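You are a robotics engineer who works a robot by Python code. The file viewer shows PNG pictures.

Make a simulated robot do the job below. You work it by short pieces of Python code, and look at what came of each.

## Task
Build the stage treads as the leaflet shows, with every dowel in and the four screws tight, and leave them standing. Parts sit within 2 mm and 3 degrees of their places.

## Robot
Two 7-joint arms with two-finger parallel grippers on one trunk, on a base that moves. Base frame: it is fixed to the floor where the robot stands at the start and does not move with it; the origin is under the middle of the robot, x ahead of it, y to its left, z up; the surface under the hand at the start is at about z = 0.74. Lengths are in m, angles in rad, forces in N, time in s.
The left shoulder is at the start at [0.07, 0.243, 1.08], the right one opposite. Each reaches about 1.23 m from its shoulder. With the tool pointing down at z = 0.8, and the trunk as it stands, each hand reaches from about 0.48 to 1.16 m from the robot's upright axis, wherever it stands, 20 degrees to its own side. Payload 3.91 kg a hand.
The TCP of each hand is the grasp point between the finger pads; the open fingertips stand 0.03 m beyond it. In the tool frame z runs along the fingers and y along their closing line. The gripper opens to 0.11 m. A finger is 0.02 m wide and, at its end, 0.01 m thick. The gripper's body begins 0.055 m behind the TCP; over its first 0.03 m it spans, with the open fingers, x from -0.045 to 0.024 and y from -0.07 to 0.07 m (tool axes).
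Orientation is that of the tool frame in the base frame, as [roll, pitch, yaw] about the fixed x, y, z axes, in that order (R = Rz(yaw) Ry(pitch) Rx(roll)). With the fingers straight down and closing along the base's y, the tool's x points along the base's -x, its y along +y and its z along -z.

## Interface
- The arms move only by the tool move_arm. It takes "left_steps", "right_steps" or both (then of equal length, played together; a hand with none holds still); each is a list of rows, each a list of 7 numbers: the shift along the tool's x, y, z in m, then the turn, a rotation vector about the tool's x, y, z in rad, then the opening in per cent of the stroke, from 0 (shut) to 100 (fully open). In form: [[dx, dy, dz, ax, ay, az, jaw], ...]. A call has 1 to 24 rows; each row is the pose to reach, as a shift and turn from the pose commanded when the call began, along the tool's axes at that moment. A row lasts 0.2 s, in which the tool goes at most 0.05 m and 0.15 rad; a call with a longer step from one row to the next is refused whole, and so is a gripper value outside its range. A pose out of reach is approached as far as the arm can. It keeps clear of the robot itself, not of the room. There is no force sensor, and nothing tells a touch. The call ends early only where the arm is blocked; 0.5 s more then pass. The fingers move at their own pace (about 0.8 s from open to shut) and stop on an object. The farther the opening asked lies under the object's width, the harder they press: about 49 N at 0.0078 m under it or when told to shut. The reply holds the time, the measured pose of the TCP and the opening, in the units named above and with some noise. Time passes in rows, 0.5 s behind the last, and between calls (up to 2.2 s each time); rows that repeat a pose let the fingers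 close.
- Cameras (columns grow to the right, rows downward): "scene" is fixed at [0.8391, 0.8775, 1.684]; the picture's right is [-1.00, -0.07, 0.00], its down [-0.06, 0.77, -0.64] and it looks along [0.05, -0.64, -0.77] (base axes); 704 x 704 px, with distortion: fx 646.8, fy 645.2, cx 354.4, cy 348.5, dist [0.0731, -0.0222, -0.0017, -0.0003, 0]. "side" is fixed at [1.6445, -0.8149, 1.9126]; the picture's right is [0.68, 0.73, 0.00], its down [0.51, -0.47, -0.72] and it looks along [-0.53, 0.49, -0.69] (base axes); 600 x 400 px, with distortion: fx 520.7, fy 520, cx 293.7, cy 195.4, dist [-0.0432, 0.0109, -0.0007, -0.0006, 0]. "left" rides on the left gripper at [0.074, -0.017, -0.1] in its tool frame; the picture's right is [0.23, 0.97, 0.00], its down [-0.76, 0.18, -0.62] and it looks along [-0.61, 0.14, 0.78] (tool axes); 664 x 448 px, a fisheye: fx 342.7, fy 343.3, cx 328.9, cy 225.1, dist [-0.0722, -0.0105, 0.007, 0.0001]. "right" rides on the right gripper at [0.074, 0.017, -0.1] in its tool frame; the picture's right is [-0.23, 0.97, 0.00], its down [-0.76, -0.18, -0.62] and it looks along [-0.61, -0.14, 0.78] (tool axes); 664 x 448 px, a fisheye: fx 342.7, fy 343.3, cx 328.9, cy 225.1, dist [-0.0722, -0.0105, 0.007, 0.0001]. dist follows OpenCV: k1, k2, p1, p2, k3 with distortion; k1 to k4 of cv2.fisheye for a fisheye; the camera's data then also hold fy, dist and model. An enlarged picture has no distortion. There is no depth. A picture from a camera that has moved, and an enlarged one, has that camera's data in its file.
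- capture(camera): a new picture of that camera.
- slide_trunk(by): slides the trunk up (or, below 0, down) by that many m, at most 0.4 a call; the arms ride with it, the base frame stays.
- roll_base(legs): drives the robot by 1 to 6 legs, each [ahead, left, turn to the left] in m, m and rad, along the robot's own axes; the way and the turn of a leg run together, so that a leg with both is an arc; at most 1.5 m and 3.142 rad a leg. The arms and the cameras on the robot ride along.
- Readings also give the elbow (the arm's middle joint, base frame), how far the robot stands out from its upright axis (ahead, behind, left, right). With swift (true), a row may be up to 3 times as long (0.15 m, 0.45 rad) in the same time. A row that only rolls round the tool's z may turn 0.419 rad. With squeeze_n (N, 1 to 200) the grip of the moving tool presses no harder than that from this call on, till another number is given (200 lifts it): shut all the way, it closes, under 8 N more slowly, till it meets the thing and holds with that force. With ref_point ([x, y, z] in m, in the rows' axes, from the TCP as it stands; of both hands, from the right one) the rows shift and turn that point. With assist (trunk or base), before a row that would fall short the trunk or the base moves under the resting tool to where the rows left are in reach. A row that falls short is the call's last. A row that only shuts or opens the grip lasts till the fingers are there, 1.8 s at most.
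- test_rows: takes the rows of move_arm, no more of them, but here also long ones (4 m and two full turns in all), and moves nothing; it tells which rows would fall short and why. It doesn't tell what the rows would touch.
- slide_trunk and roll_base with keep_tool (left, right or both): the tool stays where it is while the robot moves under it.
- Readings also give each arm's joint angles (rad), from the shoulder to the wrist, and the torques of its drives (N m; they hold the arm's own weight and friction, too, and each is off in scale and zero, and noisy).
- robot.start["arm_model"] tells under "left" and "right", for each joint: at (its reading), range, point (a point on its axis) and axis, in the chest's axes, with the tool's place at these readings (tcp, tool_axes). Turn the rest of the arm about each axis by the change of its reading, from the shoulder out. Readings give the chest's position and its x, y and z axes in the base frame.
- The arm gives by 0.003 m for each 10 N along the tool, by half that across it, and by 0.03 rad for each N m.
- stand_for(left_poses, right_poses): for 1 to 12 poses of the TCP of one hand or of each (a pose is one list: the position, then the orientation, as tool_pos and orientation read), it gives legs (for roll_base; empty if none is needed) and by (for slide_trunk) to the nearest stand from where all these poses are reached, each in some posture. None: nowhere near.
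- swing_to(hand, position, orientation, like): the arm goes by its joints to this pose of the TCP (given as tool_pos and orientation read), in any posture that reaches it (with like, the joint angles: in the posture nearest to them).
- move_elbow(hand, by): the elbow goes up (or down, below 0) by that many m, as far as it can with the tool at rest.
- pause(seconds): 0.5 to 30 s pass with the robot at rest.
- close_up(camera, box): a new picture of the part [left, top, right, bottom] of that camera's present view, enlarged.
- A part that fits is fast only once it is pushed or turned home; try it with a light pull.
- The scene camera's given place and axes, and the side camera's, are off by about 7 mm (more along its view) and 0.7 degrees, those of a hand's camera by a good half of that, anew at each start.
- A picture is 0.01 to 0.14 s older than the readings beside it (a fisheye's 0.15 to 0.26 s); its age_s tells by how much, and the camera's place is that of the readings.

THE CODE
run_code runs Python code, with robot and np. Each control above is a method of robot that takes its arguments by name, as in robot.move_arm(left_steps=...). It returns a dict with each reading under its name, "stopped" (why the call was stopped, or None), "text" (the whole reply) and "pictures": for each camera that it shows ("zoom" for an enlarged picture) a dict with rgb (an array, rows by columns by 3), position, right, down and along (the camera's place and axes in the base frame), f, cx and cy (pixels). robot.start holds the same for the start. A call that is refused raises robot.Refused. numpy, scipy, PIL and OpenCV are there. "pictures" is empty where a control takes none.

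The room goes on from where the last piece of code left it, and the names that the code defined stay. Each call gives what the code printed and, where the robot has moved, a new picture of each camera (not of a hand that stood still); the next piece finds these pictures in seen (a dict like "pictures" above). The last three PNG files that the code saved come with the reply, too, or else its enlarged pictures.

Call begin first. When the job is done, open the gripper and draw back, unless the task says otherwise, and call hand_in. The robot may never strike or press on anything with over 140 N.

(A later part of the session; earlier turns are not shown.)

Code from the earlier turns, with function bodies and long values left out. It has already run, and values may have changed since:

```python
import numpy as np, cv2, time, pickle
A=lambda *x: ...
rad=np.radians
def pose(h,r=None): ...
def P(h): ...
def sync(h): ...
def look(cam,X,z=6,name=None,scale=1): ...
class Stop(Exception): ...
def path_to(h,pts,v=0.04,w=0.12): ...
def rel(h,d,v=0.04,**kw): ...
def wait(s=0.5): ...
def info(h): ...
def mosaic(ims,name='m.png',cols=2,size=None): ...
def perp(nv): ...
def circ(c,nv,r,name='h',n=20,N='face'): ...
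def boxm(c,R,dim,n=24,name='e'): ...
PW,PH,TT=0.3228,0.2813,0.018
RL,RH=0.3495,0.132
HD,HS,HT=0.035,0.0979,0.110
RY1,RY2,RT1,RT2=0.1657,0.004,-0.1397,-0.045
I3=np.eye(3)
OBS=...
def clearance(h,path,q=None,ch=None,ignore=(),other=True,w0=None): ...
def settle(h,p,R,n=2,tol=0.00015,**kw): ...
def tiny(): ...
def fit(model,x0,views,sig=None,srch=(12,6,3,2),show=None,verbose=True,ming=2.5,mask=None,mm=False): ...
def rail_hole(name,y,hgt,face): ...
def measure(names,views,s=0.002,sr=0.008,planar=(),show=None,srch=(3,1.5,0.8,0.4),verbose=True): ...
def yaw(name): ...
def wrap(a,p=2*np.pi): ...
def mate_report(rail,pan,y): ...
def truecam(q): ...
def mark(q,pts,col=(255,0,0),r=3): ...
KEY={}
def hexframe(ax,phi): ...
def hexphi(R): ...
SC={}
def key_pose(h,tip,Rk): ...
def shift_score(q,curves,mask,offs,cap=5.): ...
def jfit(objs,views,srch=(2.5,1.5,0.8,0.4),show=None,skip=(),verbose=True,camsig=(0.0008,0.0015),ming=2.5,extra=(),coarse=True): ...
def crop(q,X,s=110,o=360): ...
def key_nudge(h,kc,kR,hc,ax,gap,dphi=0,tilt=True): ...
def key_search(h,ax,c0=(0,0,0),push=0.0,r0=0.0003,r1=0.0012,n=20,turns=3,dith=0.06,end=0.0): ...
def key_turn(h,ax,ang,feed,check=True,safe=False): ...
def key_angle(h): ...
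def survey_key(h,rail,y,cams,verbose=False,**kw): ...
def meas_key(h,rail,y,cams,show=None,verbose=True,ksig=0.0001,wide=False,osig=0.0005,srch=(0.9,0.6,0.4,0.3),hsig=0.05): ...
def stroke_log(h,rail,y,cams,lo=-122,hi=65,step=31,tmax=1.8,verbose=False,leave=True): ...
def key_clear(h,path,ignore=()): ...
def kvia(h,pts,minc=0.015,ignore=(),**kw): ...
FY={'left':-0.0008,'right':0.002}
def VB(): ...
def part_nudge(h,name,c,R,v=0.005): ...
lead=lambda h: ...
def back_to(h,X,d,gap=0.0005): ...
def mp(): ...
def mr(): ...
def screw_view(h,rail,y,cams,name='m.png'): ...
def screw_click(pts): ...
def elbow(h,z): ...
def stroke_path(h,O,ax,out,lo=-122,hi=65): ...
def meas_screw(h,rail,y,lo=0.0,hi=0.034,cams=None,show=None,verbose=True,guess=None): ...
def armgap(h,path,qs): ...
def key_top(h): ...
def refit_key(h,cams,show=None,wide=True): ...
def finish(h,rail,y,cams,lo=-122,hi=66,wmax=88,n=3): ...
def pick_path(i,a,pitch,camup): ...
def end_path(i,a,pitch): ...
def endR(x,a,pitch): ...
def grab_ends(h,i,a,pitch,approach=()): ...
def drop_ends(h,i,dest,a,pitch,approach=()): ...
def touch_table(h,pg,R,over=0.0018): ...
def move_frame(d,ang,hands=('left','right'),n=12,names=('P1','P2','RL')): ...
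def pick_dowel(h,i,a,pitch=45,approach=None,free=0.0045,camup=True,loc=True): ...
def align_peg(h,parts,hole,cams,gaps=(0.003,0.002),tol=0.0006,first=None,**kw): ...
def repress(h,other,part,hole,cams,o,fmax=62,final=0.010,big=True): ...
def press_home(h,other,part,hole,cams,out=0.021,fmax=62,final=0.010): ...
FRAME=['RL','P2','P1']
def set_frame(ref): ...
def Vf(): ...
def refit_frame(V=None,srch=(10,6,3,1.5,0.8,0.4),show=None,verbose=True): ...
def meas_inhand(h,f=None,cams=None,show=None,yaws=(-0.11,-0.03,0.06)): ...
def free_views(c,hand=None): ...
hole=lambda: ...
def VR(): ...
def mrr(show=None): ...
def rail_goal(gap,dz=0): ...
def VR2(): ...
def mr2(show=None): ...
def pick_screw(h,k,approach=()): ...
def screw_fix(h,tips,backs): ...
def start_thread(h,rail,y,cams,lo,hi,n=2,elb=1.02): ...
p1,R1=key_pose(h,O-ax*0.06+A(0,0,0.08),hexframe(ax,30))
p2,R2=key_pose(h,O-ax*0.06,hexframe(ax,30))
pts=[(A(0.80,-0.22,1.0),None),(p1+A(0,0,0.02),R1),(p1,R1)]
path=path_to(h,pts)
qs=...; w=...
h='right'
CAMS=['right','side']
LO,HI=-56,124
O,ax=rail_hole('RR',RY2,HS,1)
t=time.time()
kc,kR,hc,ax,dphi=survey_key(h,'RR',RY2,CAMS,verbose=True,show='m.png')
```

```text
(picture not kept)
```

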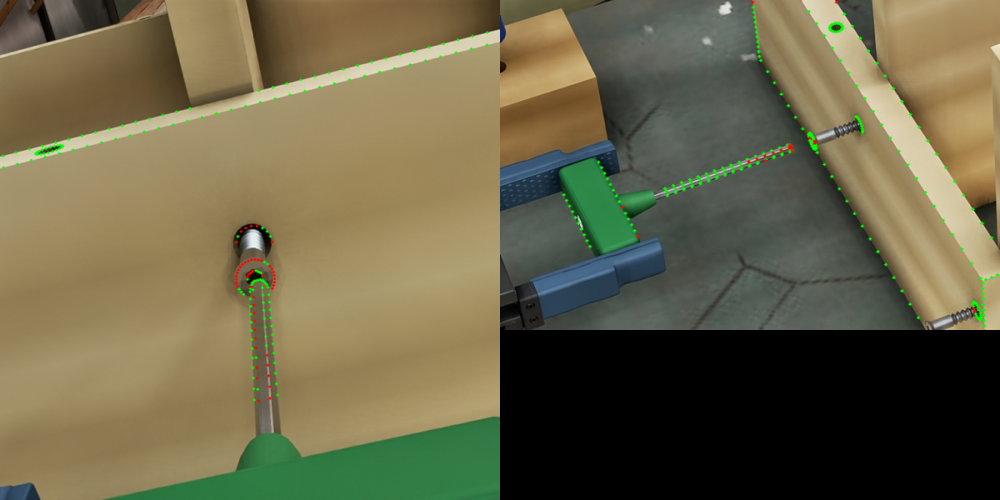

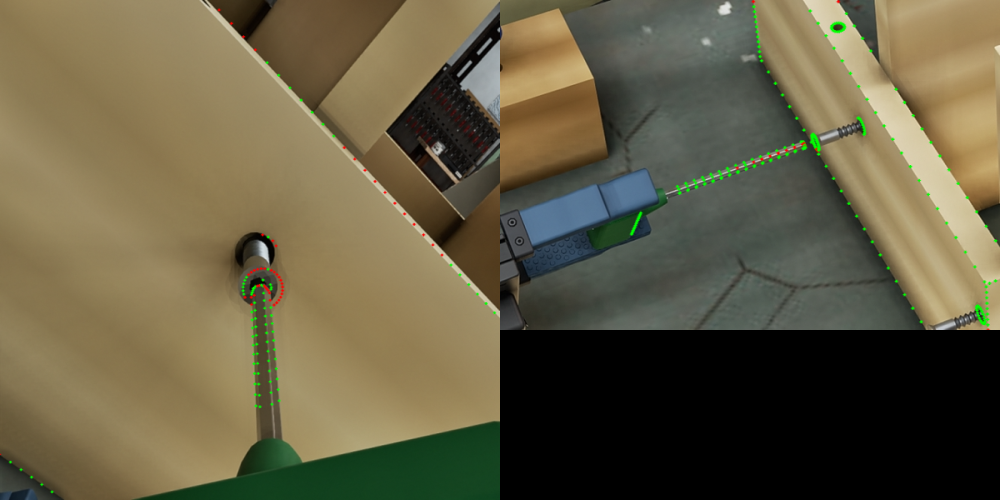

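```python
tiny()
h='right'
print(jfit.x0[-6:]*1000, jfit.x[-6:]*1000)
sv=dict(SC); ims=[]
for kw in (dict(),dict(wide=True),dict(srch=(2,1.2,0.6,0.3))):
    SC.update(sv); meas_key(h,'RR',RY2,CAMS,**kw); print('   ',(jfit.x0[-6:-3]*1000).round(1),(jfit.x[-6:]*1000).round(1), OBS['RR'][0], yaw('RR'))
    O,ax=rail_hole('RR',RY2,HS,1); q=truecam(meas_key.V[0]); e1,e2=perp(ax); a=np.linspace(0,2*np.pi,16,endpoint=False)[:,None]; ring=np.cos(a)*e1+np.sin(a)*e2
    ims.append(crop(dict(q,rgb=mark(q,np.vstack([O+ring*0.0051,O-ax*SC['out']+ring*0.0049]),r=1)),O-ax*0.02,90,500))
mosaic(ims,'m.png',3)
mosaic([crop(meas_key.V[1],O-ax*0.02,70,700)],'a.png',1)
```

```text
[-1.65  1.35 -0.3   0.    0.    0.  ] [-1.2191  0.9853 -0.6063 -0.5074 -0.0591 -0.6356]
tip-head [-1.13 -6.82  0.16] out 28.67 phi 18.1 dphi 15.5 tilt [7. 0. 2.] [(86, 108), (237, 253)] key [  0.3  -3.9 124.7]
    [-1.8  1.2 -0.5] [-1.4  1.1 -0.7 -0.3 -0.1 -0.5] [0.7897 0.0637 0.8054] -1.5631811035069623
tip-head [-0.05 -7.42  0.81] out 28.58 phi 18.0 dphi 15.6 tilt [8. 0. 2.] [(115, 134), (230, 254), (190, 232)] key [  0.3  -3.9 124.8]
    [-0.2  0.8 -0.3] [-0.4  0.5 -0.3 -0.1  0.7 -0. ] [0.7897 0.0637 0.8054] -1.5632264693608051
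tip-head [-0.07 -7.22  0.83] out 28.55 phi 18.0 dphi 15.4 tilt [7. 0. 1.] [(120, 131), (233, 253)] key [  0.4  -3.8 124.8]
    [-2.   1.4 -0.6] [-0.6  0.8 -0.3 -0.5  0.  -1. ] [0.7896 0.0637 0.8054] -1.5632502381889029
at 2294 s; pictures: t.png, m.png, a.png
```

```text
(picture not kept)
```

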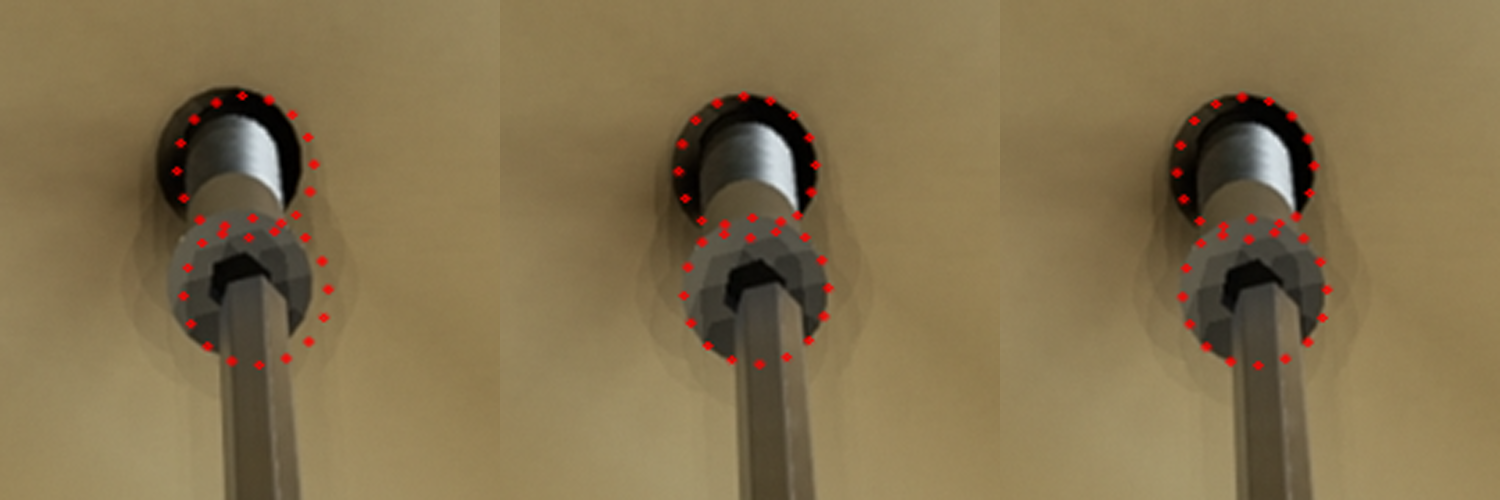

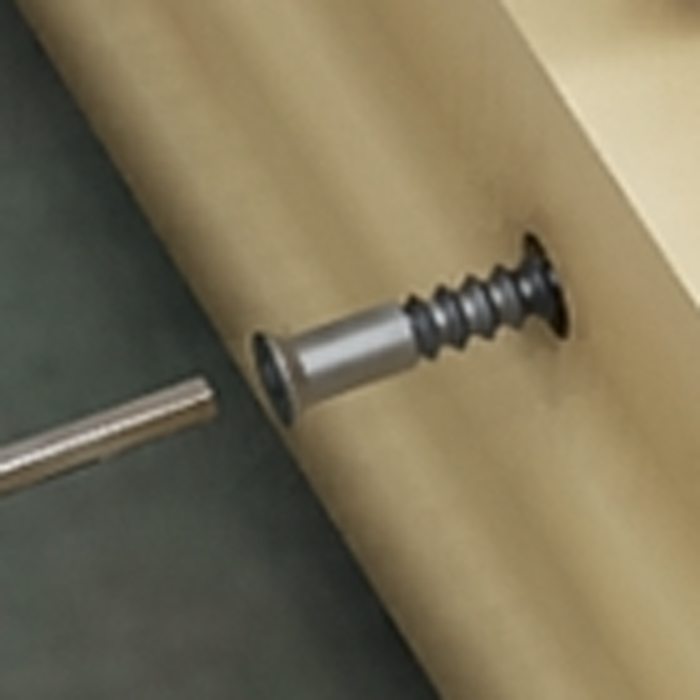

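```python
tiny()
h='right'; KS=(1.8,1.1,0.6,0.3)
t=time.time()
for i in range(5):
    stroke_log(h,'RR',RY2,CAMS,LO,HI,step=200)
print(time.time()-t); info(h)
kc,kR,hc,ax,dphi=survey_key(h,'RR',RY2,CAMS,verbose=True,show='m.png')
```

```text
out 28.53 dep 2.6 from -58 | 182:0.26/-3
out 27.09 dep 1.7 from 3 | 121:0.03/-11
  engage 0 [ 1.79 -1.21  0.29] [(85, 110), (247, 263)]
out 25.99 dep 1.7 from 0 | 124:0.09/-11
  engage 0 [ 1.42 -1.21 -0.75] [(165, 178), (235, 258)]
out 25.07 dep 1.7 from -6 | 130:0.30/-13
  engage 0 [ 2.46 -3.16  1.47] [(99, 133), (195, 219)]
  engage 1 [-0.69  1.72  0.29] [(80, 114), (225, 252)]
  engage 2 [ 2.36 -1.    0.87] [(75, 107), (229, 246)]
  engage 3 [-0.65  1.8  -0.29] [(140, 160), (230, 236)]
Traceback (most recent call last):
  File "code196", line 5, in <module>
    stroke_log(h,'RR',RY2,CAMS,LO,HI,step=200)
    ~~~~~~~~~~^^^^^^^^^^^^^^^^^^^^^^^^^^^^^^^^
Stop: not engaged
at 2412 s; pictures: scene, right, side, t.png
```

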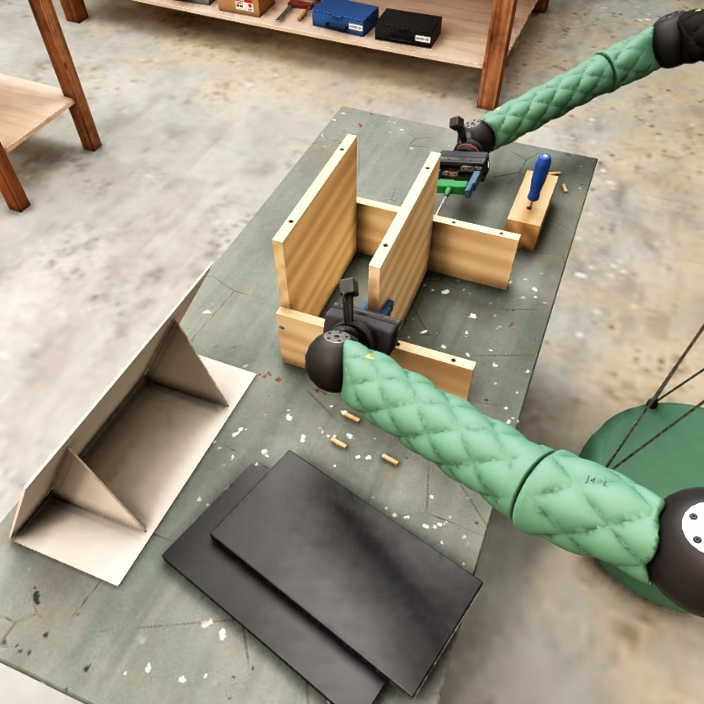

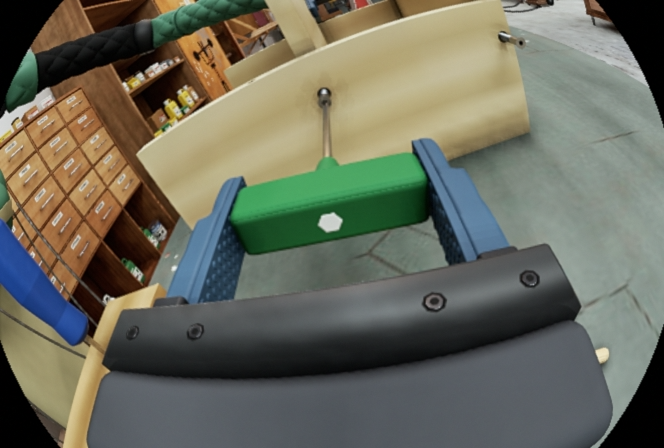

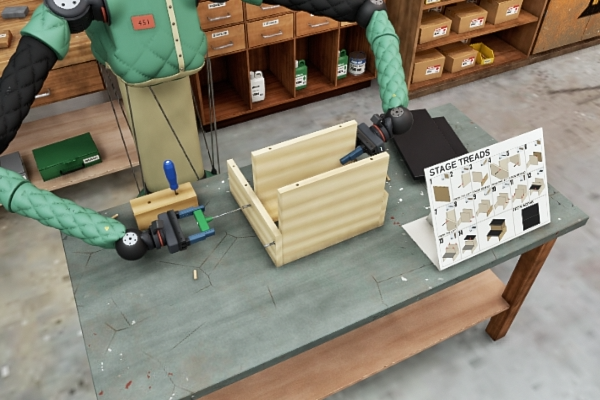

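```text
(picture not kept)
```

```python
tiny()
h='right'; info(h); info('left'); print(SC, KEY[h][0]*1000, KEY[h][1][:,2])
refit_frame()
kc,kR,hc,ax,dphi=survey_key(h,'RR',RY2,CAMS,verbose=True,show='a.png',wide=True); print((jfit.x[-6:]*1000).round(1))
O,ax=rail_hole('RR',RY2,HS,1); e1,e2=perp(ax); a=np.linspace(0,2*np.pi,16,endpoint=False)[:,None]; ring=np.cos(a)*e1+np.sin(a)*e2
pts=np.vstack([O+ring*0.0051,hc+ring*0.0049,kc+ring[::2]*0.0022]); ims=[]
for q,s in ((truecam(meas_key.V[0]),90),(meas_key.V[1],60)):
    ims.append(crop(dict(q,rgb=mark(q,pts,r=1)),hc,s,700))
mosaic(ims,'m.png',2)
```

```text
right p [ 0.792  -0.1004  0.8364] z [ 0.022  1.    -0.005] x [0.186 0.001 0.983] w 75.0 err [ 1.8 -1.3  2.2] [ 3.  4. -2.] q [ 0.85  0.83 -1.3   1.63 -0.24  0.78 -1.74] elb [ 0.43 -0.61  0.98]
left p [0.7907 0.3749 0.9074] z [ 0.007 -0.939 -0.345] x [ 0.001 -0.345  0.939] w 17.8 err [-0.4 -0.1  1.7] [ 1.  3. -4.] q [ 0.95  1.16 -1.23  1.62 -0.54  1.08 -1.65] elb [0.32 0.73 1.1 ]
{'out': np.float64(0.0240058235637193), 'phi': np.float64(42.0)} [ -0.0744  -2.6896 124.8448] [-0.002  -0.0281  0.9996]
frame moved [-0.7  2. ] -4.2 u_mid,v_L [0.7902 0.4148] yaw 4.8 [(439, 583), (476, 669)]
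  tip-head [-0.27 -8.01 -1.76] out 22.84 phi 42(17) dphi 1 [(163, 181), (114, 207), (363, 390)]
[-1.1  2.  -0.4  0.1  0.4 -0.2]
at 2412 s; pictures: t.png, a.png, m.png
```

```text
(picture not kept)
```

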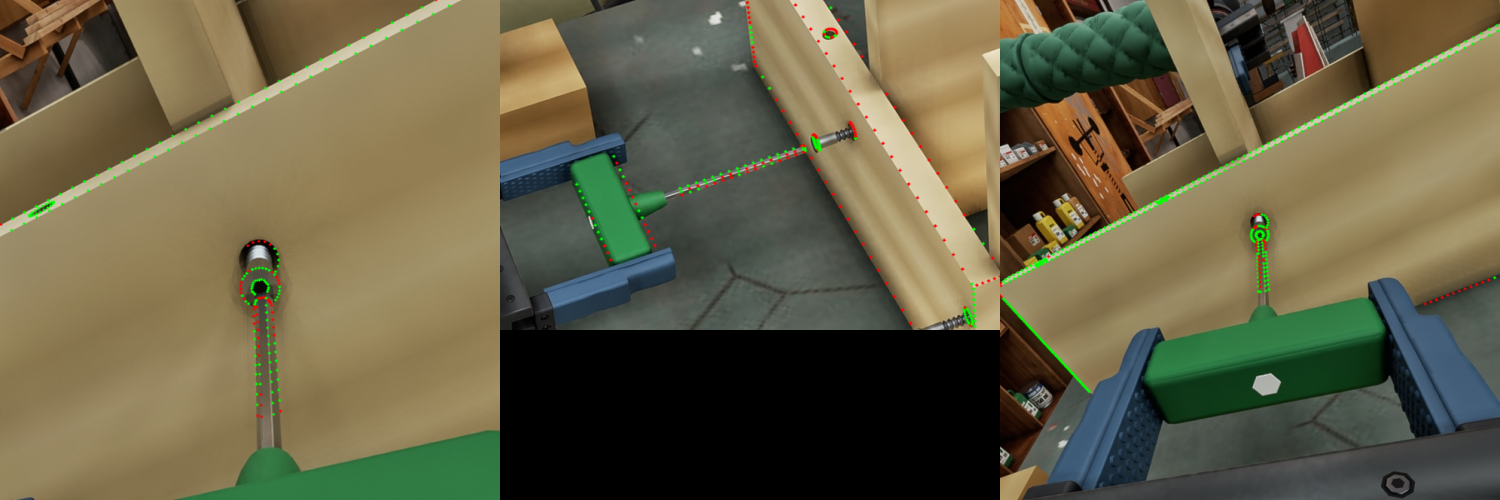

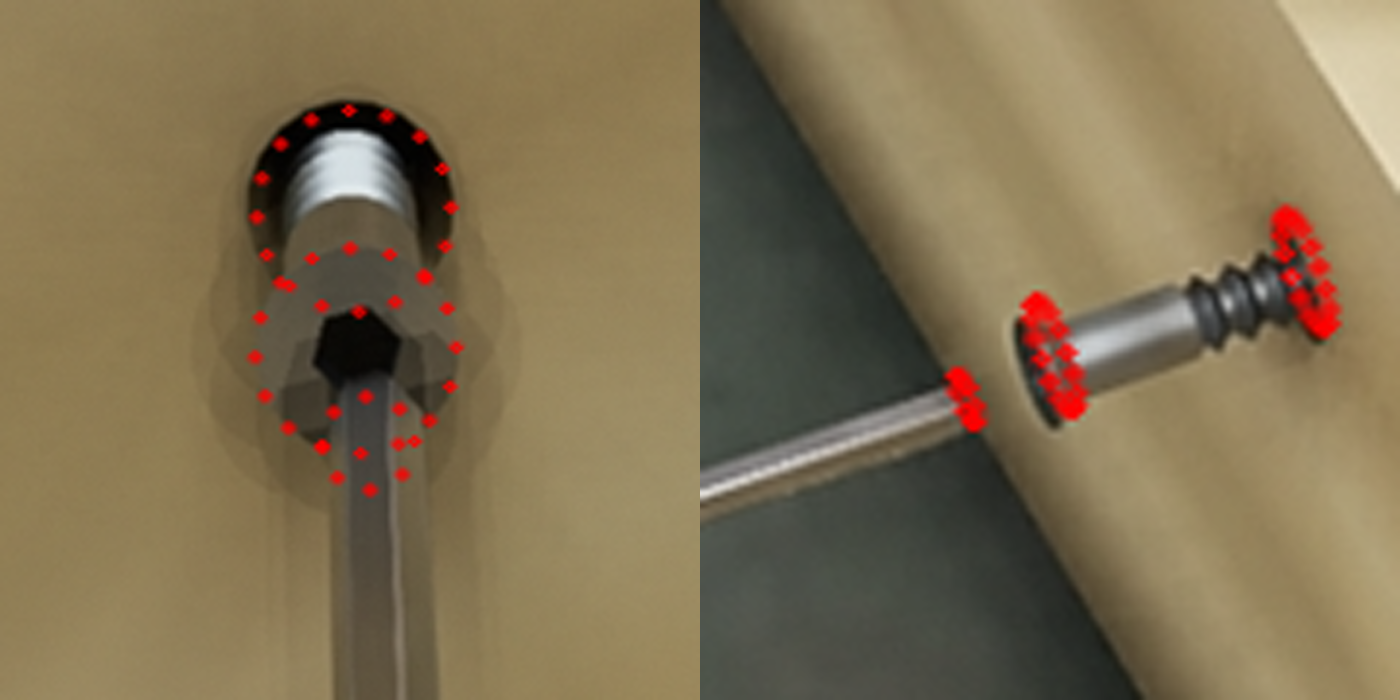

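```python
tiny()
h='right'
refit_key(h,[h,'side','scene'],show='a.png')
V=Vf()+[look('side',OBS['RR'][0],5)]
measure(FRAME,V,planar=FRAME,show='m.png',srch=(4,2.5,1.5,0.8,0.4))
for k in FRAME: print(k,OBS[k][0],'%.1f'%(wrap(yaw(k),np.pi/2)*1000))
mate_report('RR','P2',RY2); mate_report('RR','P1',RY1)
```

```text
inl [(50, 66), (71, 79), (58, 67)] | d [0.9, 0.5, -0.0, -10.6, 6.2, -19.3] [-0.7, -0.4, -0.9, -0.4, -0.1, 0.0] | sd [0.24, 0.08, 0.6] [0.17, 0.6, 0.31]
inl [(50, 66), (68, 79), (66, 67)] | d [-0.0, 0.0, -0.0, -0.1, -1.3, -14.9] [-0.7, -0.4, -0.8, -0.6, -0.1, -0.1] | sd [0.17, 0.07, 0.28] [0.16, 0.29, 0.27]
key [  0.8  -2.1 124.8] [ 0.002 -0.017  1.   ]
inl [(583, 627), (685, 726), (271, 275)] | d [0.7, -0.0, 0.0, 0.0, 0.0, -1.6] [0.1, 0.2, 0.0, 0.0, 0.0, 0.8] [-0.2, 0.3, 0.0, 0.0, 0.0, 0.2] [1.0, -1.3, 0.0, 0.0, 0.0, 3.8] | sd [0.12, 0.13, 0.01] [0.08, 0.12, 0.01] [0.07, 0.09, 0.01] [0.11, 0.05, 0.01]
RL [0.787  0.4058 0.8054] 3.1
P2 [0.7911 0.2356 0.8801] 5.6
P1 [0.9525 0.2365 0.8801] 5.0
RR [0.7886 0.0651 0.8054] 4.3
RR P2 rail-panel dowel [ 0.52 -0.11  0.  ] screw [ 0.52 -0.11 -0.  ] yaw -1.3 z [0. 0. 0. 0.] [-0. -0. -0. -0.]
RR P1 rail-panel dowel [ 0.88 -0.28  0.  ] screw [ 0.88 -0.28 -0.  ] yaw -0.7 z [0. 0. 0. 0.] [-0. -0. -0. -0.]
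at 2412 s; pictures: t.png, a.png, m.png
```

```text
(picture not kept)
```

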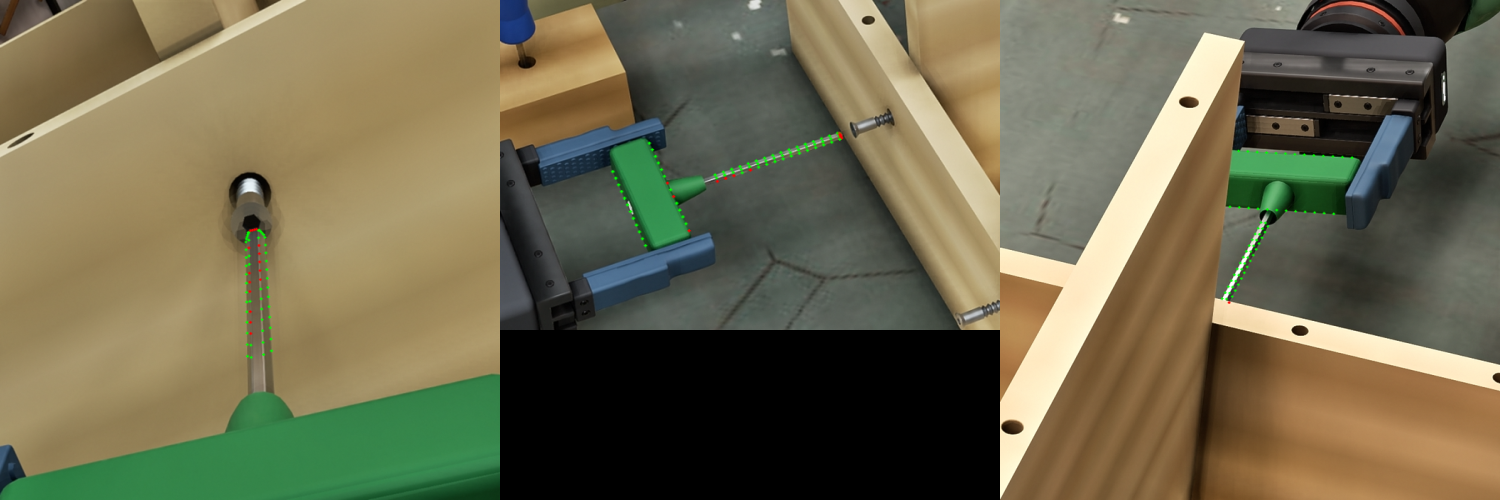

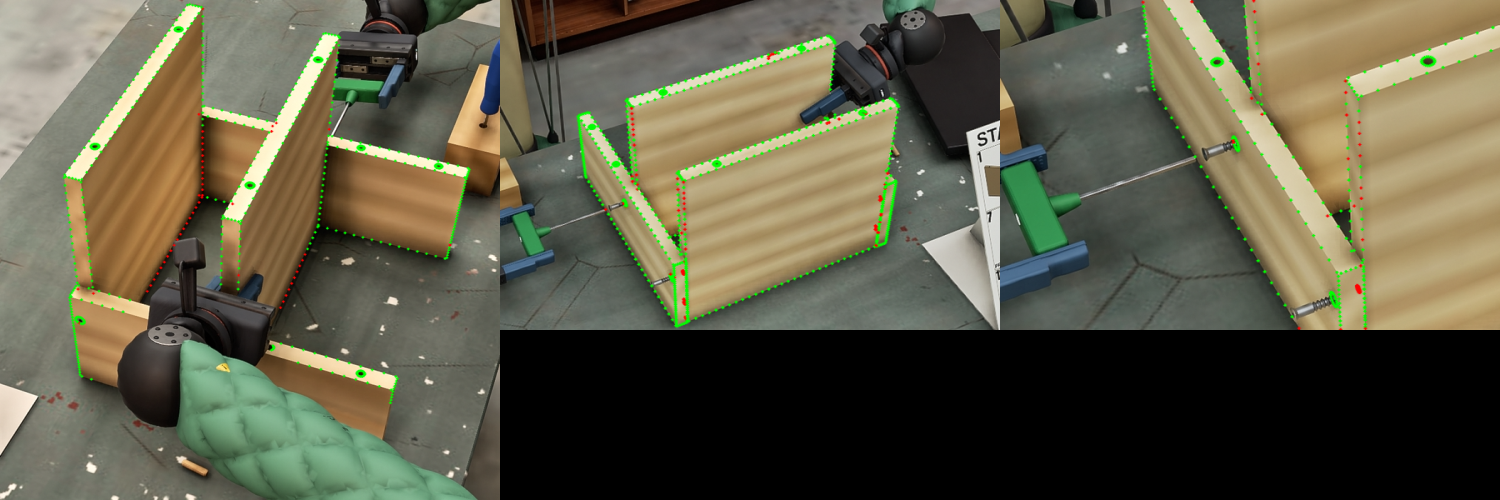

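```python
tiny()
src='''
def engage(h,rail,y,cams,lo,verbose=False,tries=4):
    for k in range(tries):
        kc,kR,hc,ax,dphi=survey_key(h,rail,y,cams,verbose,ksig=0.00025); th=hexphi(kR)-30
        if th-dphi<lo-7: dphi-=60
        elif th-dphi>lo+53: dphi+=60
        if abs(dphi)>12:
            key_turn(h,ax,-rad(dphi),0); kc,kR,hc,ax,dphi=survey_key(h,rail,y,cams,verbose)
        out0=SC['out']; phi0=SC['phi']
        for j in range(3):
            key_nudge(h,kc,kR,hc,ax,0.003,dphi if j==0 else 0,tilt=(j==0))
            kc,kR,hc,ax,_=meas_key(h,rail,y,cams,srch=KS,verbose=False,osig=0.0002,hsig=0.005); SC['phi']=phi0; d=kc-hc; lat=np.linalg.norm(d-ax*(d@ax))
            if verbose: print('   near',(d*1000).round(2),fit.inl)
            if lat<0.0008: break
        key_nudge(h,kc,kR,hc,ax,0.0,0,tilt=False)
        key_search(h,ax,push=0.0025,r0=0.0002,r1=0.0014+0.0003*k,end=0.003)
        sv=dict(SC); kv=KEY[h]; kc,kR,hc,ax,dphi=meas_key(h,rail,y,cams,srch=KS,verbose=False,osig=0.0002,hsig=0.005); SC.update(sv); KEY[h]=kv; dep=(kc-hc)@ax; lat=np.linalg.norm(kc-hc-ax*dep)
        good=(dep>0.002 and lat<0.002) or (dep>0.0012 and lat<0.001)
        if verbose or not good: print('  engage',k,((kc-hc)*1000).round(2),fit.inl)
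        if good: return ax,dep,hexphi(kR)-30,out0
        rel(h,-ax*0.013,v=0.006,safe=False)
    raise Stop('not engaged')
'''
exec(src); open('lib4.py','w').write(src)
h='right'; SC['out']=0.024; t=time.time()
stroke_log(h,'RR',RY2,CAMS,LO,HI,step=200,verbose=True)
for i in range(2): stroke_log(h,'RR',RY2,CAMS,LO,HI,step=200)
print(time.time()-t, KEY[h][0]*1000); info(h)
kc,kR,hc,ax,dphi=survey_key(h,'RR',RY2,CAMS,verbose=True,show='m.png')
```

```text
tip-head [ 0.47 -8.51 -0.77] out 23.92 phi 50(17) dphi -9 [(160, 180), (236, 251)]
  tip-head [ 0.86 -8.54 -0.76] out 23.95 phi 36(20) dphi 13 [(125, 136), (259, 261)]
   near [-1.31 -3.87 -2.05] [(101, 124), (238, 259)]
   near [-1.66 -0.21  1.15] [(124, 128), (228, 234)]
   near [ 1.15 -3.25  1.74] [(167, 170), (239, 240)]
  engage 0 [ 2.13 -0.76  0.61] [(116, 130), (242, 254)]
  tip-head [ 0.67 -9.64 -1.83] out 23.85 phi 34(8) dphi 2 [(108, 123), (239, 259)]
   near [-1.13 -0.61 -0.94] [(95, 107), (236, 256)]
   near [ 0.32 -3.88  0.73] [(141, 144), (230, 257)]
  engage 1 [-0.06  2.69  0.05] [(95, 104), (227, 246)]
out 23.85 dep 2.7 from -56 | 180:0.46/-12
  engage 0 [-2.55  0.1   0.53] [(92, 96), (215, 235)]
out 22.54 dep 2.8 from -53 | 177:0.34/-11
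  engage 0 [0.56 1.74 1.11] [(95, 121), (233, 256)]
out 20.95 dep 2.5 from -58 | 182:0.31/-16
389.56047773361206 [  0.744   -1.7409 125.0076]
right p [ 0.794  -0.0958  0.8395] z [0.004 1.    0.012] x [-0.829 -0.004  0.559] w 75.0 err [ 1.4 -3.8  3. ] [9. 0. 3.] q [ 0.66  0.76 -1.01  1.62 -0.51  0.86 -2.71] elb [ 0.39 -0.59  0.92]
  tip-head [-3.29 -6.13 -0.61] out 19.61 phi 14(9) dphi 20 [(91, 108), (232, 266)]
at 2500 s; pictures: scene, right, side, t.png, m.png
```

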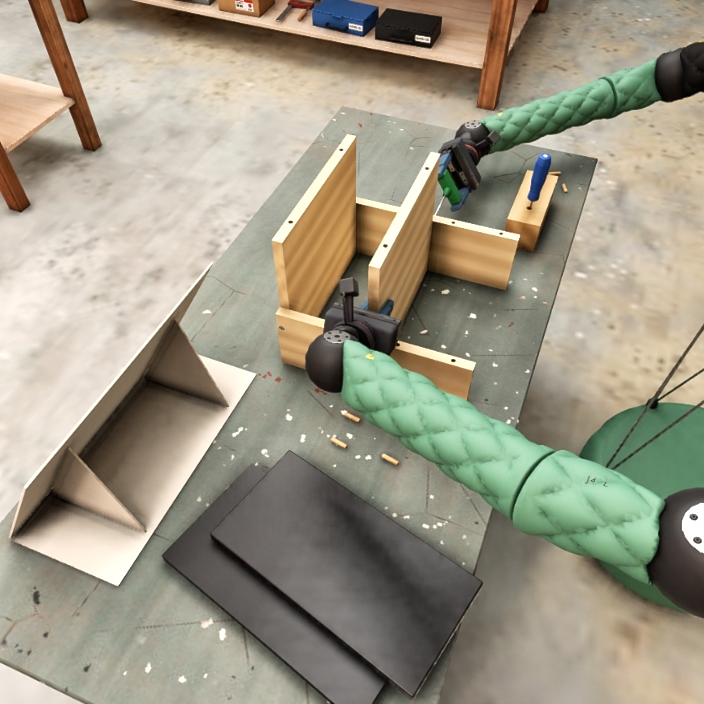

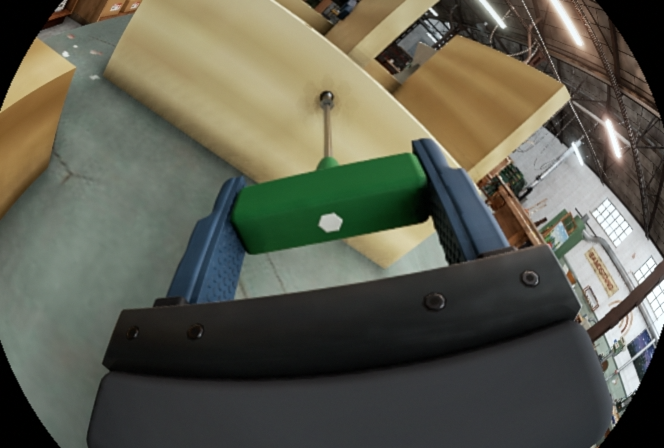

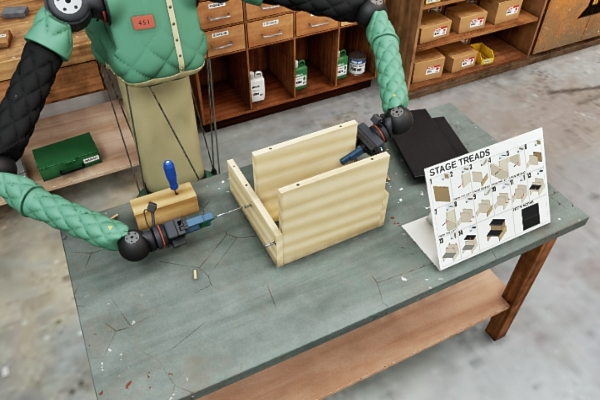

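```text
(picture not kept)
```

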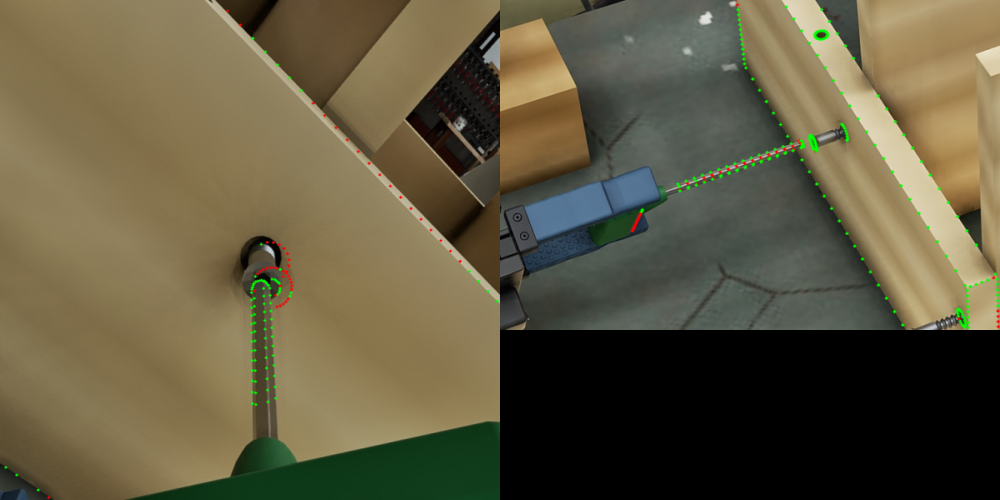

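```python
tiny()
h='right'; sv=dict(SC); kv=KEY[h]; ims=[]
for kw in (dict(wide=True,srch=KS),dict(wide=True,srch=KS),dict(srch=KS)):
    SC.update(sv); KEY[h]=kv; t=time.time(); kc,kR,hc,ax,dphi=meas_key(h,'RR',RY2,CAMS,**kw); print('   ',(jfit.x0[-6:-3]*1000).round(1),(jfit.x[-6:]*1000).round(1), OBS['RR'][0], time.time()-t)
    O,ax=rail_hole('RR',RY2,HS,1); q=truecam(meas_key.V[0]); e1,e2=perp(ax); a=np.linspace(0,2*np.pi,16,endpoint=False)[:,None]; ring=np.cos(a)*e1+np.sin(a)*e2
    ims.append(crop(dict(q,rgb=mark(q,np.vstack([O+ring*0.0051,hc+ring*0.0049,kc+ring[::2]*0.0022]),r=1)),O-ax*0.02,90,500))
mosaic(ims,'m.png',3); SC.update(sv); KEY[h]=kv
t=time.time(); q=look(h,O,4.5); print(time.time()-t); t=time.time(); q=look('side',O,6); print(time.time()-t)
print([ (wait(0.5) and (P(h)*1000).round(2)) for i in range(4)])
```

```text
tip-head [-0.95 -8.05  0.38] out 19.44 phi 14.3 dphi 19.5 tilt [4. 0. 2.] [(109, 120), (238, 263), (164, 226)] key [  0.7  -1.7 125. ]
    [-0.4  1.2 -2.2] [-0.6  0.8 -2.3 -0.   1.2  0.4] [0.7893 0.0665 0.8054] 8.395920038223267
tip-head [-0.95 -8.02  0.38] out 19.45 phi 14.3 dphi 19.5 tilt [3. 0. 2.] [(109, 119), (238, 263), (168, 228)] key [  0.7  -1.7 125. ]
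    [-0.4  1.2 -2.2] [-0.6  0.8 -2.3 -0.1  1.2  0.3] [0.7893 0.0665 0.8054] 7.955567121505737
tip-head [-0.97 -8.14  0.38] out 19.47 phi 14.2 dphi 19.5 tilt [3. 0. 2.] [(109, 120), (236, 262)] key [  0.7  -1.7 125. ]
    [-0.4  0.7 -2.2] [-0.6  0.7 -2.2 -0.3  0.1  0.2] [0.7893 0.0665 0.8054] 4.910919904708862
1.6552560329437256
0.9053044319152832
[array([793.89, -95.52, 839.3 ]), array([793.86, -95.42, 839.3 ]), array([793.89, -95.52, 839.3 ]), array([793.89, -95.52, 839.3 ])]
at 2502 s; pictures: scene, side, t.png, m.png
```

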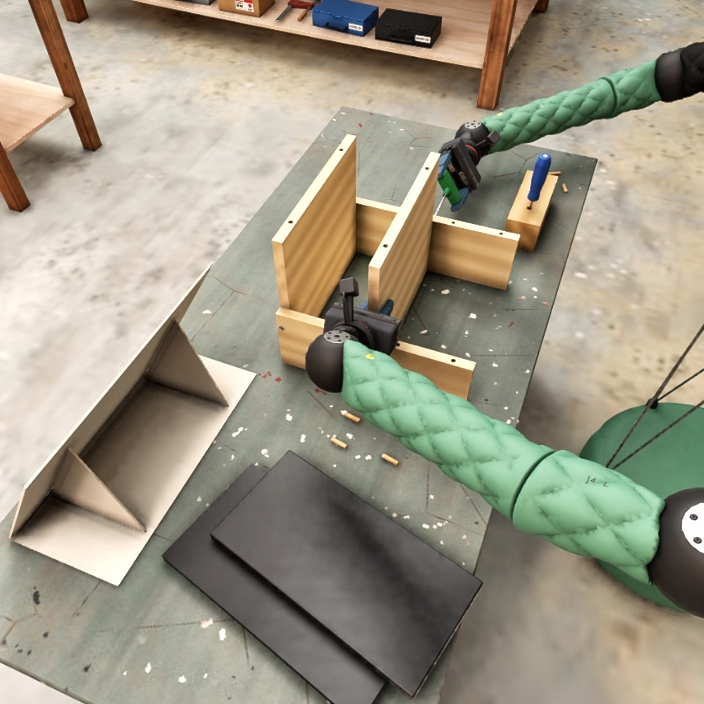

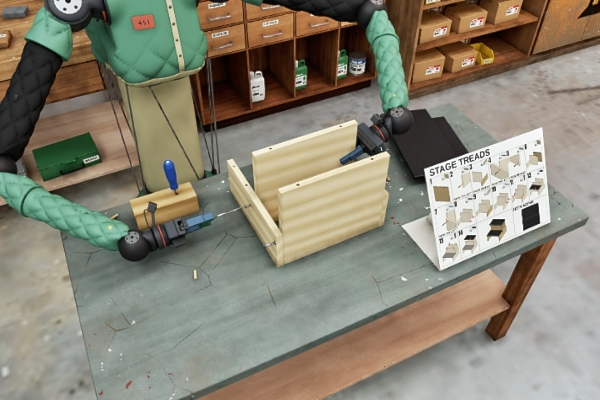

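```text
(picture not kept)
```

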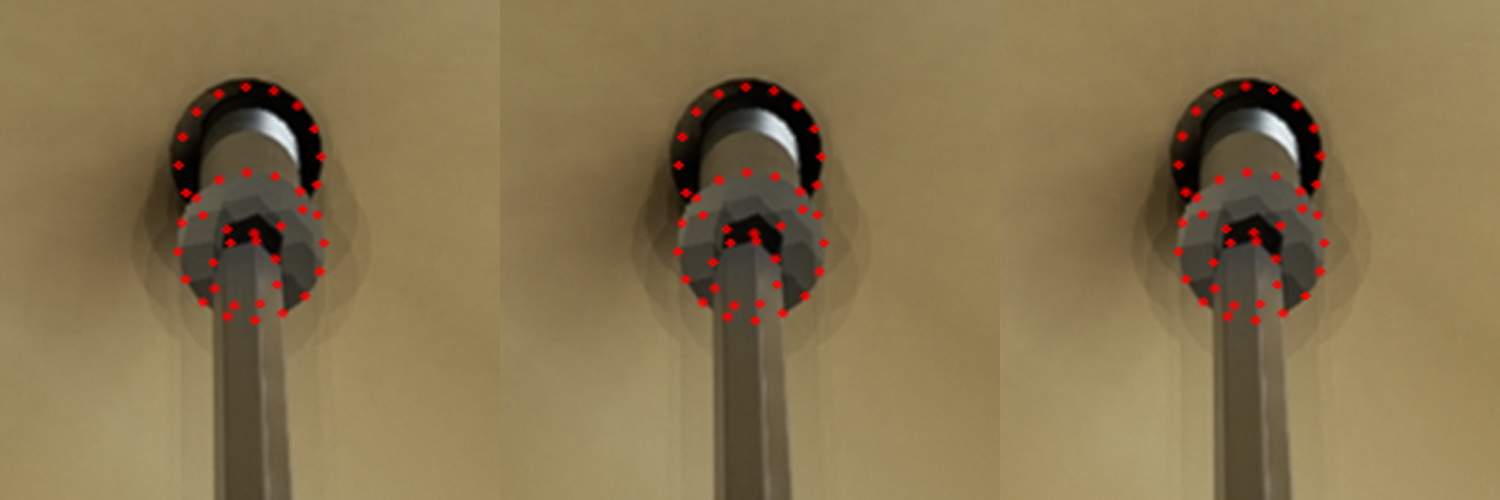

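```python
tiny()
src='''
def rail_curves(c,R,side,L=RL,H=RH,y1=RY1,y2=RY2,hd=HD,hs=HS,t1=RT1,t2=RT2,T=TT,rd=0.0038,rs=0.0035,rc=0.0055):
    cv=boxm(c,R,(T,L,H)); s=-1 if side=='L' else 1
    for y in(y1,y2):
        cv+=[circ(c+R@A(s*T/2,y,hs-H/2),s*R[:,0],rc,n=40)]
    for y in(t1,t2): cv.append(circ(c+R@A(0,y,H/2),R[:,2],rd))
    return cv
shift_score.__defaults__=(9.,)
def engage(h,rail,y,cams,lo,verbose=False,tries=5):
    for k in range(tries):
        kc,kR,hc,ax,dphi=survey_key(h,rail,y,cams,verbose,ksig=0.00025,wide=True); th=hexphi(kR)-30
        if th-dphi<lo-7: dphi-=60
        elif th-dphi>lo+53: dphi+=60
        if abs(dphi)>12:
            key_turn(h,ax,-rad(dphi),0); kc,kR,hc,ax,dphi=survey_key(h,rail,y,cams,verbose,wide=True)
        out0=SC['out']; phi0=SC['phi']
        key_nudge(h,kc,kR,hc,ax,0.004,dphi)
        kc,kR,hc,ax,_=meas_key(h,rail,y,cams,srch=KS,verbose=False,osig=0.0002,hsig=0.005,wide=True); SC['phi']=phi0; d=kc-hc
        if verbose: print('   near',(d*1000).round(2),fit.inl)
        key_nudge(h,kc,kR,hc,ax,0.0,0,tilt=False)
        key_search(h,ax,push=0.0025,r0=0.0002,r1=0.0018+0.0002*k,end=0.003,n=23)
        sv=dict(SC); kv=KEY[h]; kc,kR,hc,ax,dphi=meas_key(h,rail,y,cams,srch=KS,verbose=False,osig=0.0002,hsig=0.005,wide=True); SC.update(sv); KEY[h]=kv; dep=(kc-hc)@ax; lat=np.linalg.norm(kc-hc-ax*dep)
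        good=(dep>0.002 and lat<0.002) or (dep>0.0014 and lat<0.001)
        if verbose or not good: print('  engage',k,((kc-hc)*1000).round(2),fit.inl)
        if good: return ax,dep,hexphi(kR)-30,out0
        rel(h,-ax*0.013,v=0.006,safe=False)
    raise Stop('not engaged')
'''
exec(src); open('lib4.py','a').write(src)
h='right'; SC['out']=0.01947; t=time.time()
stroke_log(h,'RR',RY2,CAMS,LO,HI,step=200,verbose=True)
while time.time()-t<300: stroke_log(h,'RR',RY2,CAMS,LO,HI,step=200)
print(time.time()-t, KEY[h][0]*1000); info(h)
kc,kR,hc,ax,dphi=survey_key(h,'RR',RY2,CAMS,verbose=True,show='m.png',wide=True)
```

```text
tip-head [-0.63 -8.45  2.07] out 19.49 phi 28(11) dphi 6 [(156, 159), (261, 295), (263, 289)]
   near [ 0.72 -2.23 -1.52] [(123, 142), (264, 294), (204, 258)]
  engage 0 [ 1.58 -1.09 -0.57] [(125, 133), (253, 293), (197, 249)]
  tip-head [ 0.75 -6.06 -0.56] out 19.55 phi 28(16) dphi -1 [(135, 140), (237, 287), (211, 259)]
   near [-0.57 -6.43  0.41] [(129, 136), (269, 298), (221, 249)]
  engage 1 [-0.3   1.09  0.24] [(101, 112), (259, 284), (169, 219)]
  tip-head [-0.21 -6.15  1.44] out 19.47 phi 28(11) dphi -0 [(127, 134), (262, 296), (181, 237)]
   near [ 1.26 -5.44  0.18] [(105, 121), (261, 297), (217, 252)]
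  engage 2 [ 0.74 -0.56 -1.28] [(108, 124), (250, 285), (190, 242)]
  tip-head [-0.76 -6.   -1.32] out 19.54 phi 30(15) dphi -2 [(134, 143), (272, 296), (226, 252)]
   near [ 0.69 -4.76 -1.08] [(136, 140), (266, 299), (192, 252)]
  engage 3 [-0.03  3.14 -0.25] [(100, 113), (253, 278), (150, 173)]
out 19.54 dep 3.1 from -60 | 184:0.49/-17
out 18.12 dep 3.6 from -56 | 180:0.69/-23
  engage 0 [ 0.7  -1.36  2.1 ] [(140, 145), (239, 276), (235, 262)]
out 16.60 dep 1.8 from -60 | 184:0.39/-17
391.890549659729 [  0.7903  -1.0877 124.837 ]
right p [ 0.7919 -0.0861  0.8377] z [-0.001  1.     0.006] x [-0.818 -0.005  0.575] w 74.9 err [ 2.3 -2.4  3.4] [ 4. -4.  2.] q [ 0.63  0.73 -0.98  1.62 -0.57  0.87 -2.66] elb [ 0.39 -0.58  0.91]
  tip-head [-0.93 -4.35 -0.03] out 15.11 phi 40(8) dphi -6 [(85, 100), (257, 290), (153, 221)]
at 2591 s; pictures: scene, right, side, t.png, m.png
```

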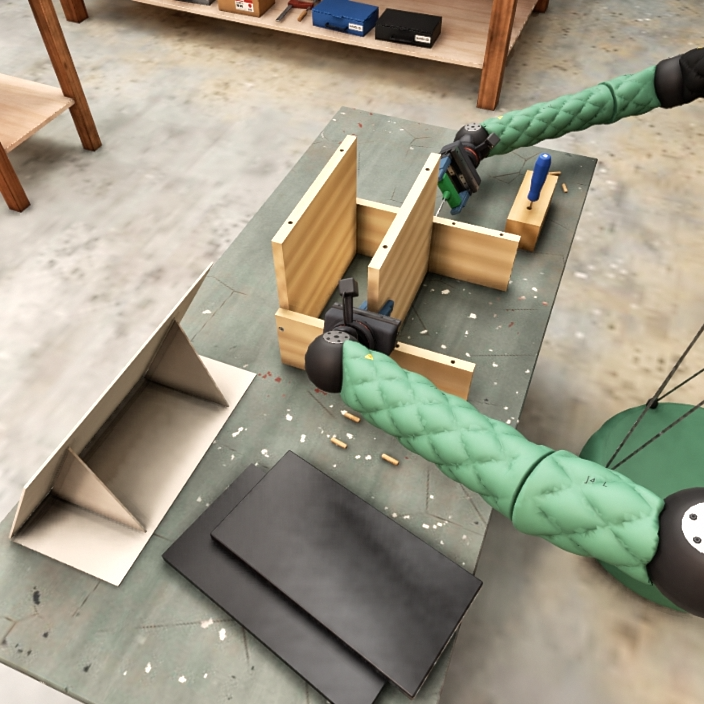

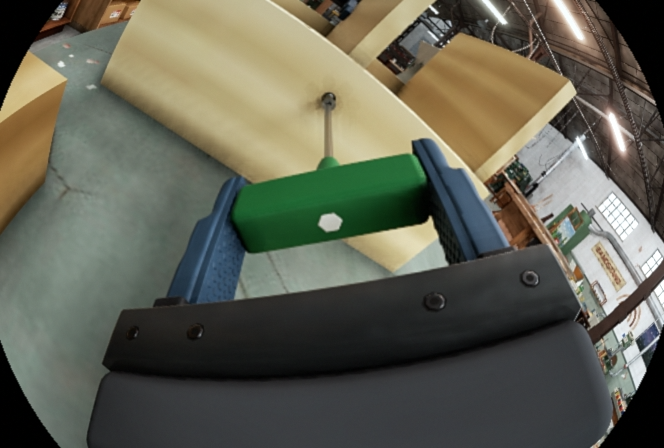

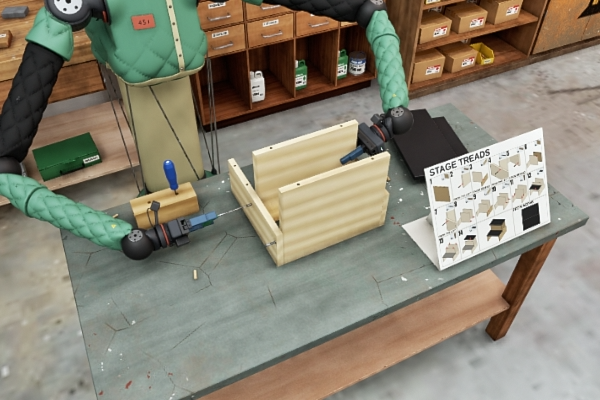

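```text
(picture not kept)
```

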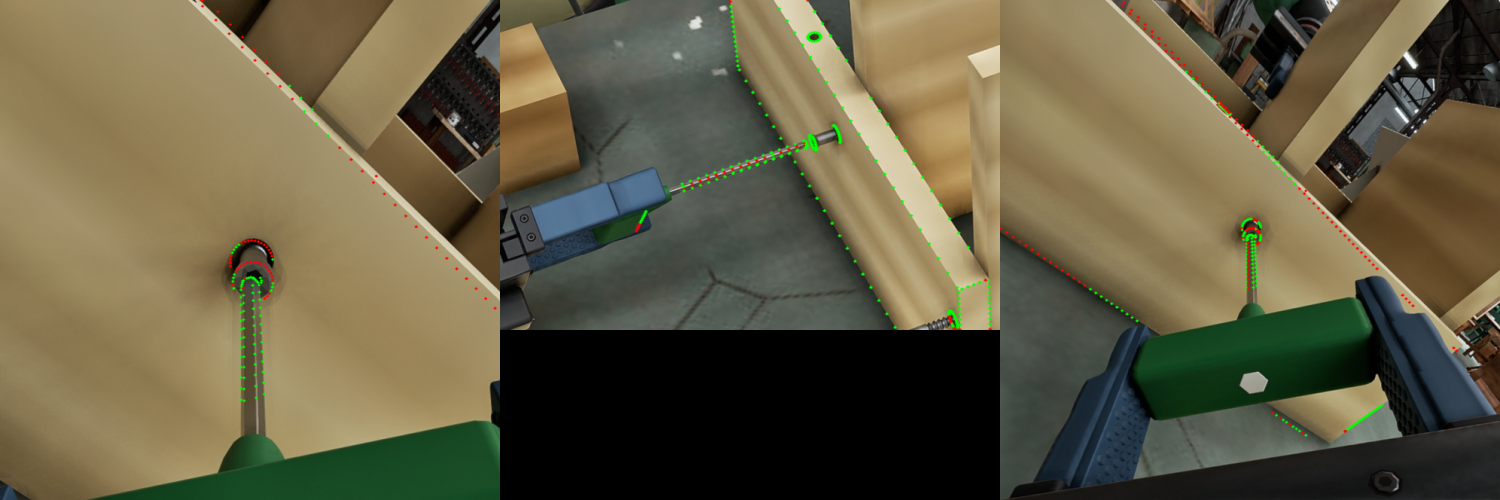

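```python
tiny()
h='right'
kc,kR,hc,ax,dphi=survey_key(h,'RR',RY2,CAMS,verbose=True,wide=True,show='a.png'); print(meas_key.V[0].get('age_s'), (jfit.x[-6:]*1000).round(1))
src='''
if '_meas_key' not in globals(): _meas_key=meas_key
def meas_key(*a,**kw):
    wait(0.6); return _meas_key(*a,**kw)
'''
exec(src); open('lib4.py','a').write(src)
t=time.time()
stroke_log(h,'RR',RY2,CAMS,LO,HI,step=200,verbose=True)
stroke_log(h,'RR',RY2,CAMS,LO,HI,step=200,verbose=True)
print(time.time()-t, KEY[h][0]*1000); info(h)
kc,kR,hc,ax,dphi=survey_key(h,'RR',RY2,CAMS,verbose=True,show='m.png',wide=True)
```

```text
tip-head [-0.48 -4.38 -0.77] out 14.99 phi 32(13) dphi 2 [(128, 134), (265, 289), (152, 208)]
0.186 [ 0.8  1.6 -1.3  0.1  0.5  0.4]
  tip-head [-0.55 -6.2  -0.41] out 15.03 phi 32(13) dphi 2 [(152, 159), (264, 289), (262, 291)]
   near [ 0.12 -2.5  -1.79] [(110, 122), (236, 277), (198, 234)]
  engage 0 [-0.14  1.31  0.38] [(134, 142), (250, 280), (233, 265)]
  tip-head [-0.41 -8.63  2.42] out 15.00 phi 32(12) dphi -0 [(168, 171), (257, 286), (270, 297)]
   near [ 0.23 -1.45 -1.37] [(112, 123), (226, 275), (189, 227)]
  engage 1 [-0.26  1.23  0.34] [(141, 148), (250, 278), (247, 275)]
  tip-head [ -0.93 -10.19  -0.03] out 15.04 phi 32(16) dphi -0 [(167, 169), (254, 283), (266, 296)]
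   near [ 0.37 -3.68  0.89] [(161, 164), (252, 285), (266, 289)]
  engage 2 [ 0.89 -1.24 -0.52] [(153, 157), (254, 283), (256, 282)]
  tip-head [ 1.55 -8.54  0.64] out 14.99 phi 32(19) dphi 0 [(178, 180), (260, 288), (289, 313)]
   near [-1.03 -4.17 -0.02] [(141, 144), (258, 287), (237, 269)]
  engage 3 [ 1.1   3.81 -1.21] [(94, 109), (228, 249), (162, 203)]
out 14.99 dep 3.8 from -58 | 182:0.58/-20
  tip-head [ 0.39 -6.17 -1.09] out 13.56 phi 30(17) dphi 4 [(171, 175), (264, 287), (291, 312)]
   near [ 0.67 -3.01 -1.09] [(108, 124), (235, 282), (162, 230)]
  engage 0 [-0.23  1.72  0.31] [(139, 148), (248, 279), (234, 266)]
out 13.56 dep 1.7 from -60 | 184:0.54/-26
311.9417841434479 [  0.5352  -1.0347 125.5989]
right p [ 0.791  -0.0832  0.8398] z [0.007 1.    0.002] x [-0.809  0.004  0.588] w 74.9 err [ 2.9 -2.6  3.2] [4. 4. 4.] q [ 0.65  0.74 -1.    1.63 -0.56  0.84 -2.64] elb [ 0.39 -0.58  0.91]
  tip-head [-0.4  -7.18  1.4 ] out 12.05 phi 32(12) dphi 2 [(165, 170), (258, 276), (295, 316)]
at 2661 s; pictures: scene, side, t.png, a.png, m.png
```

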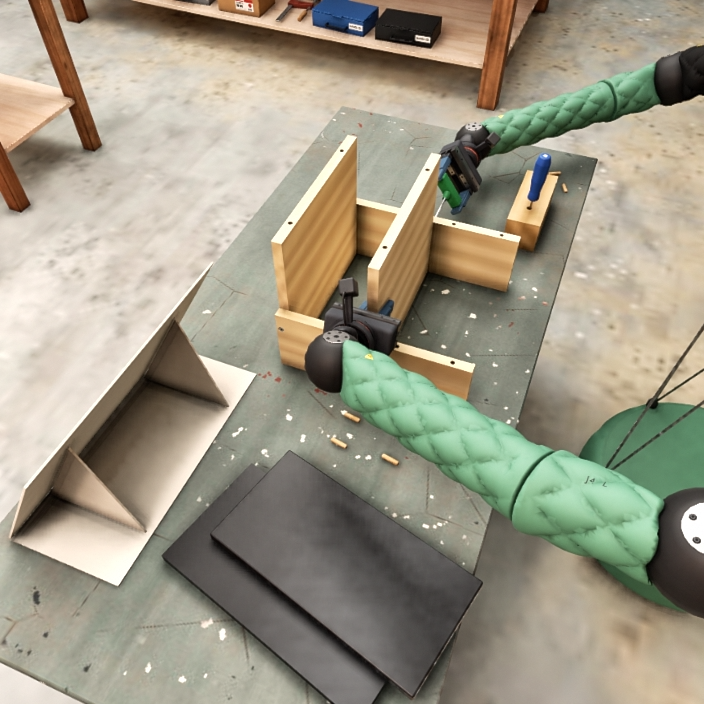

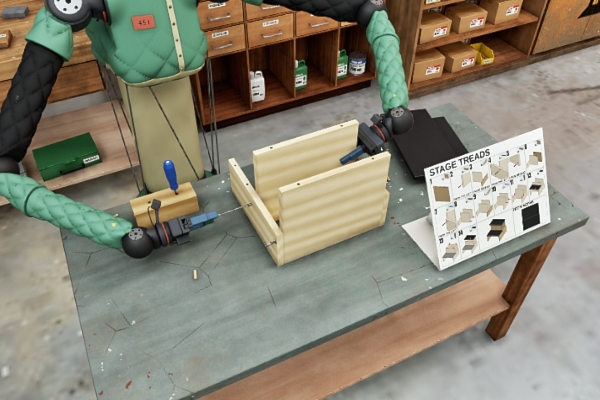

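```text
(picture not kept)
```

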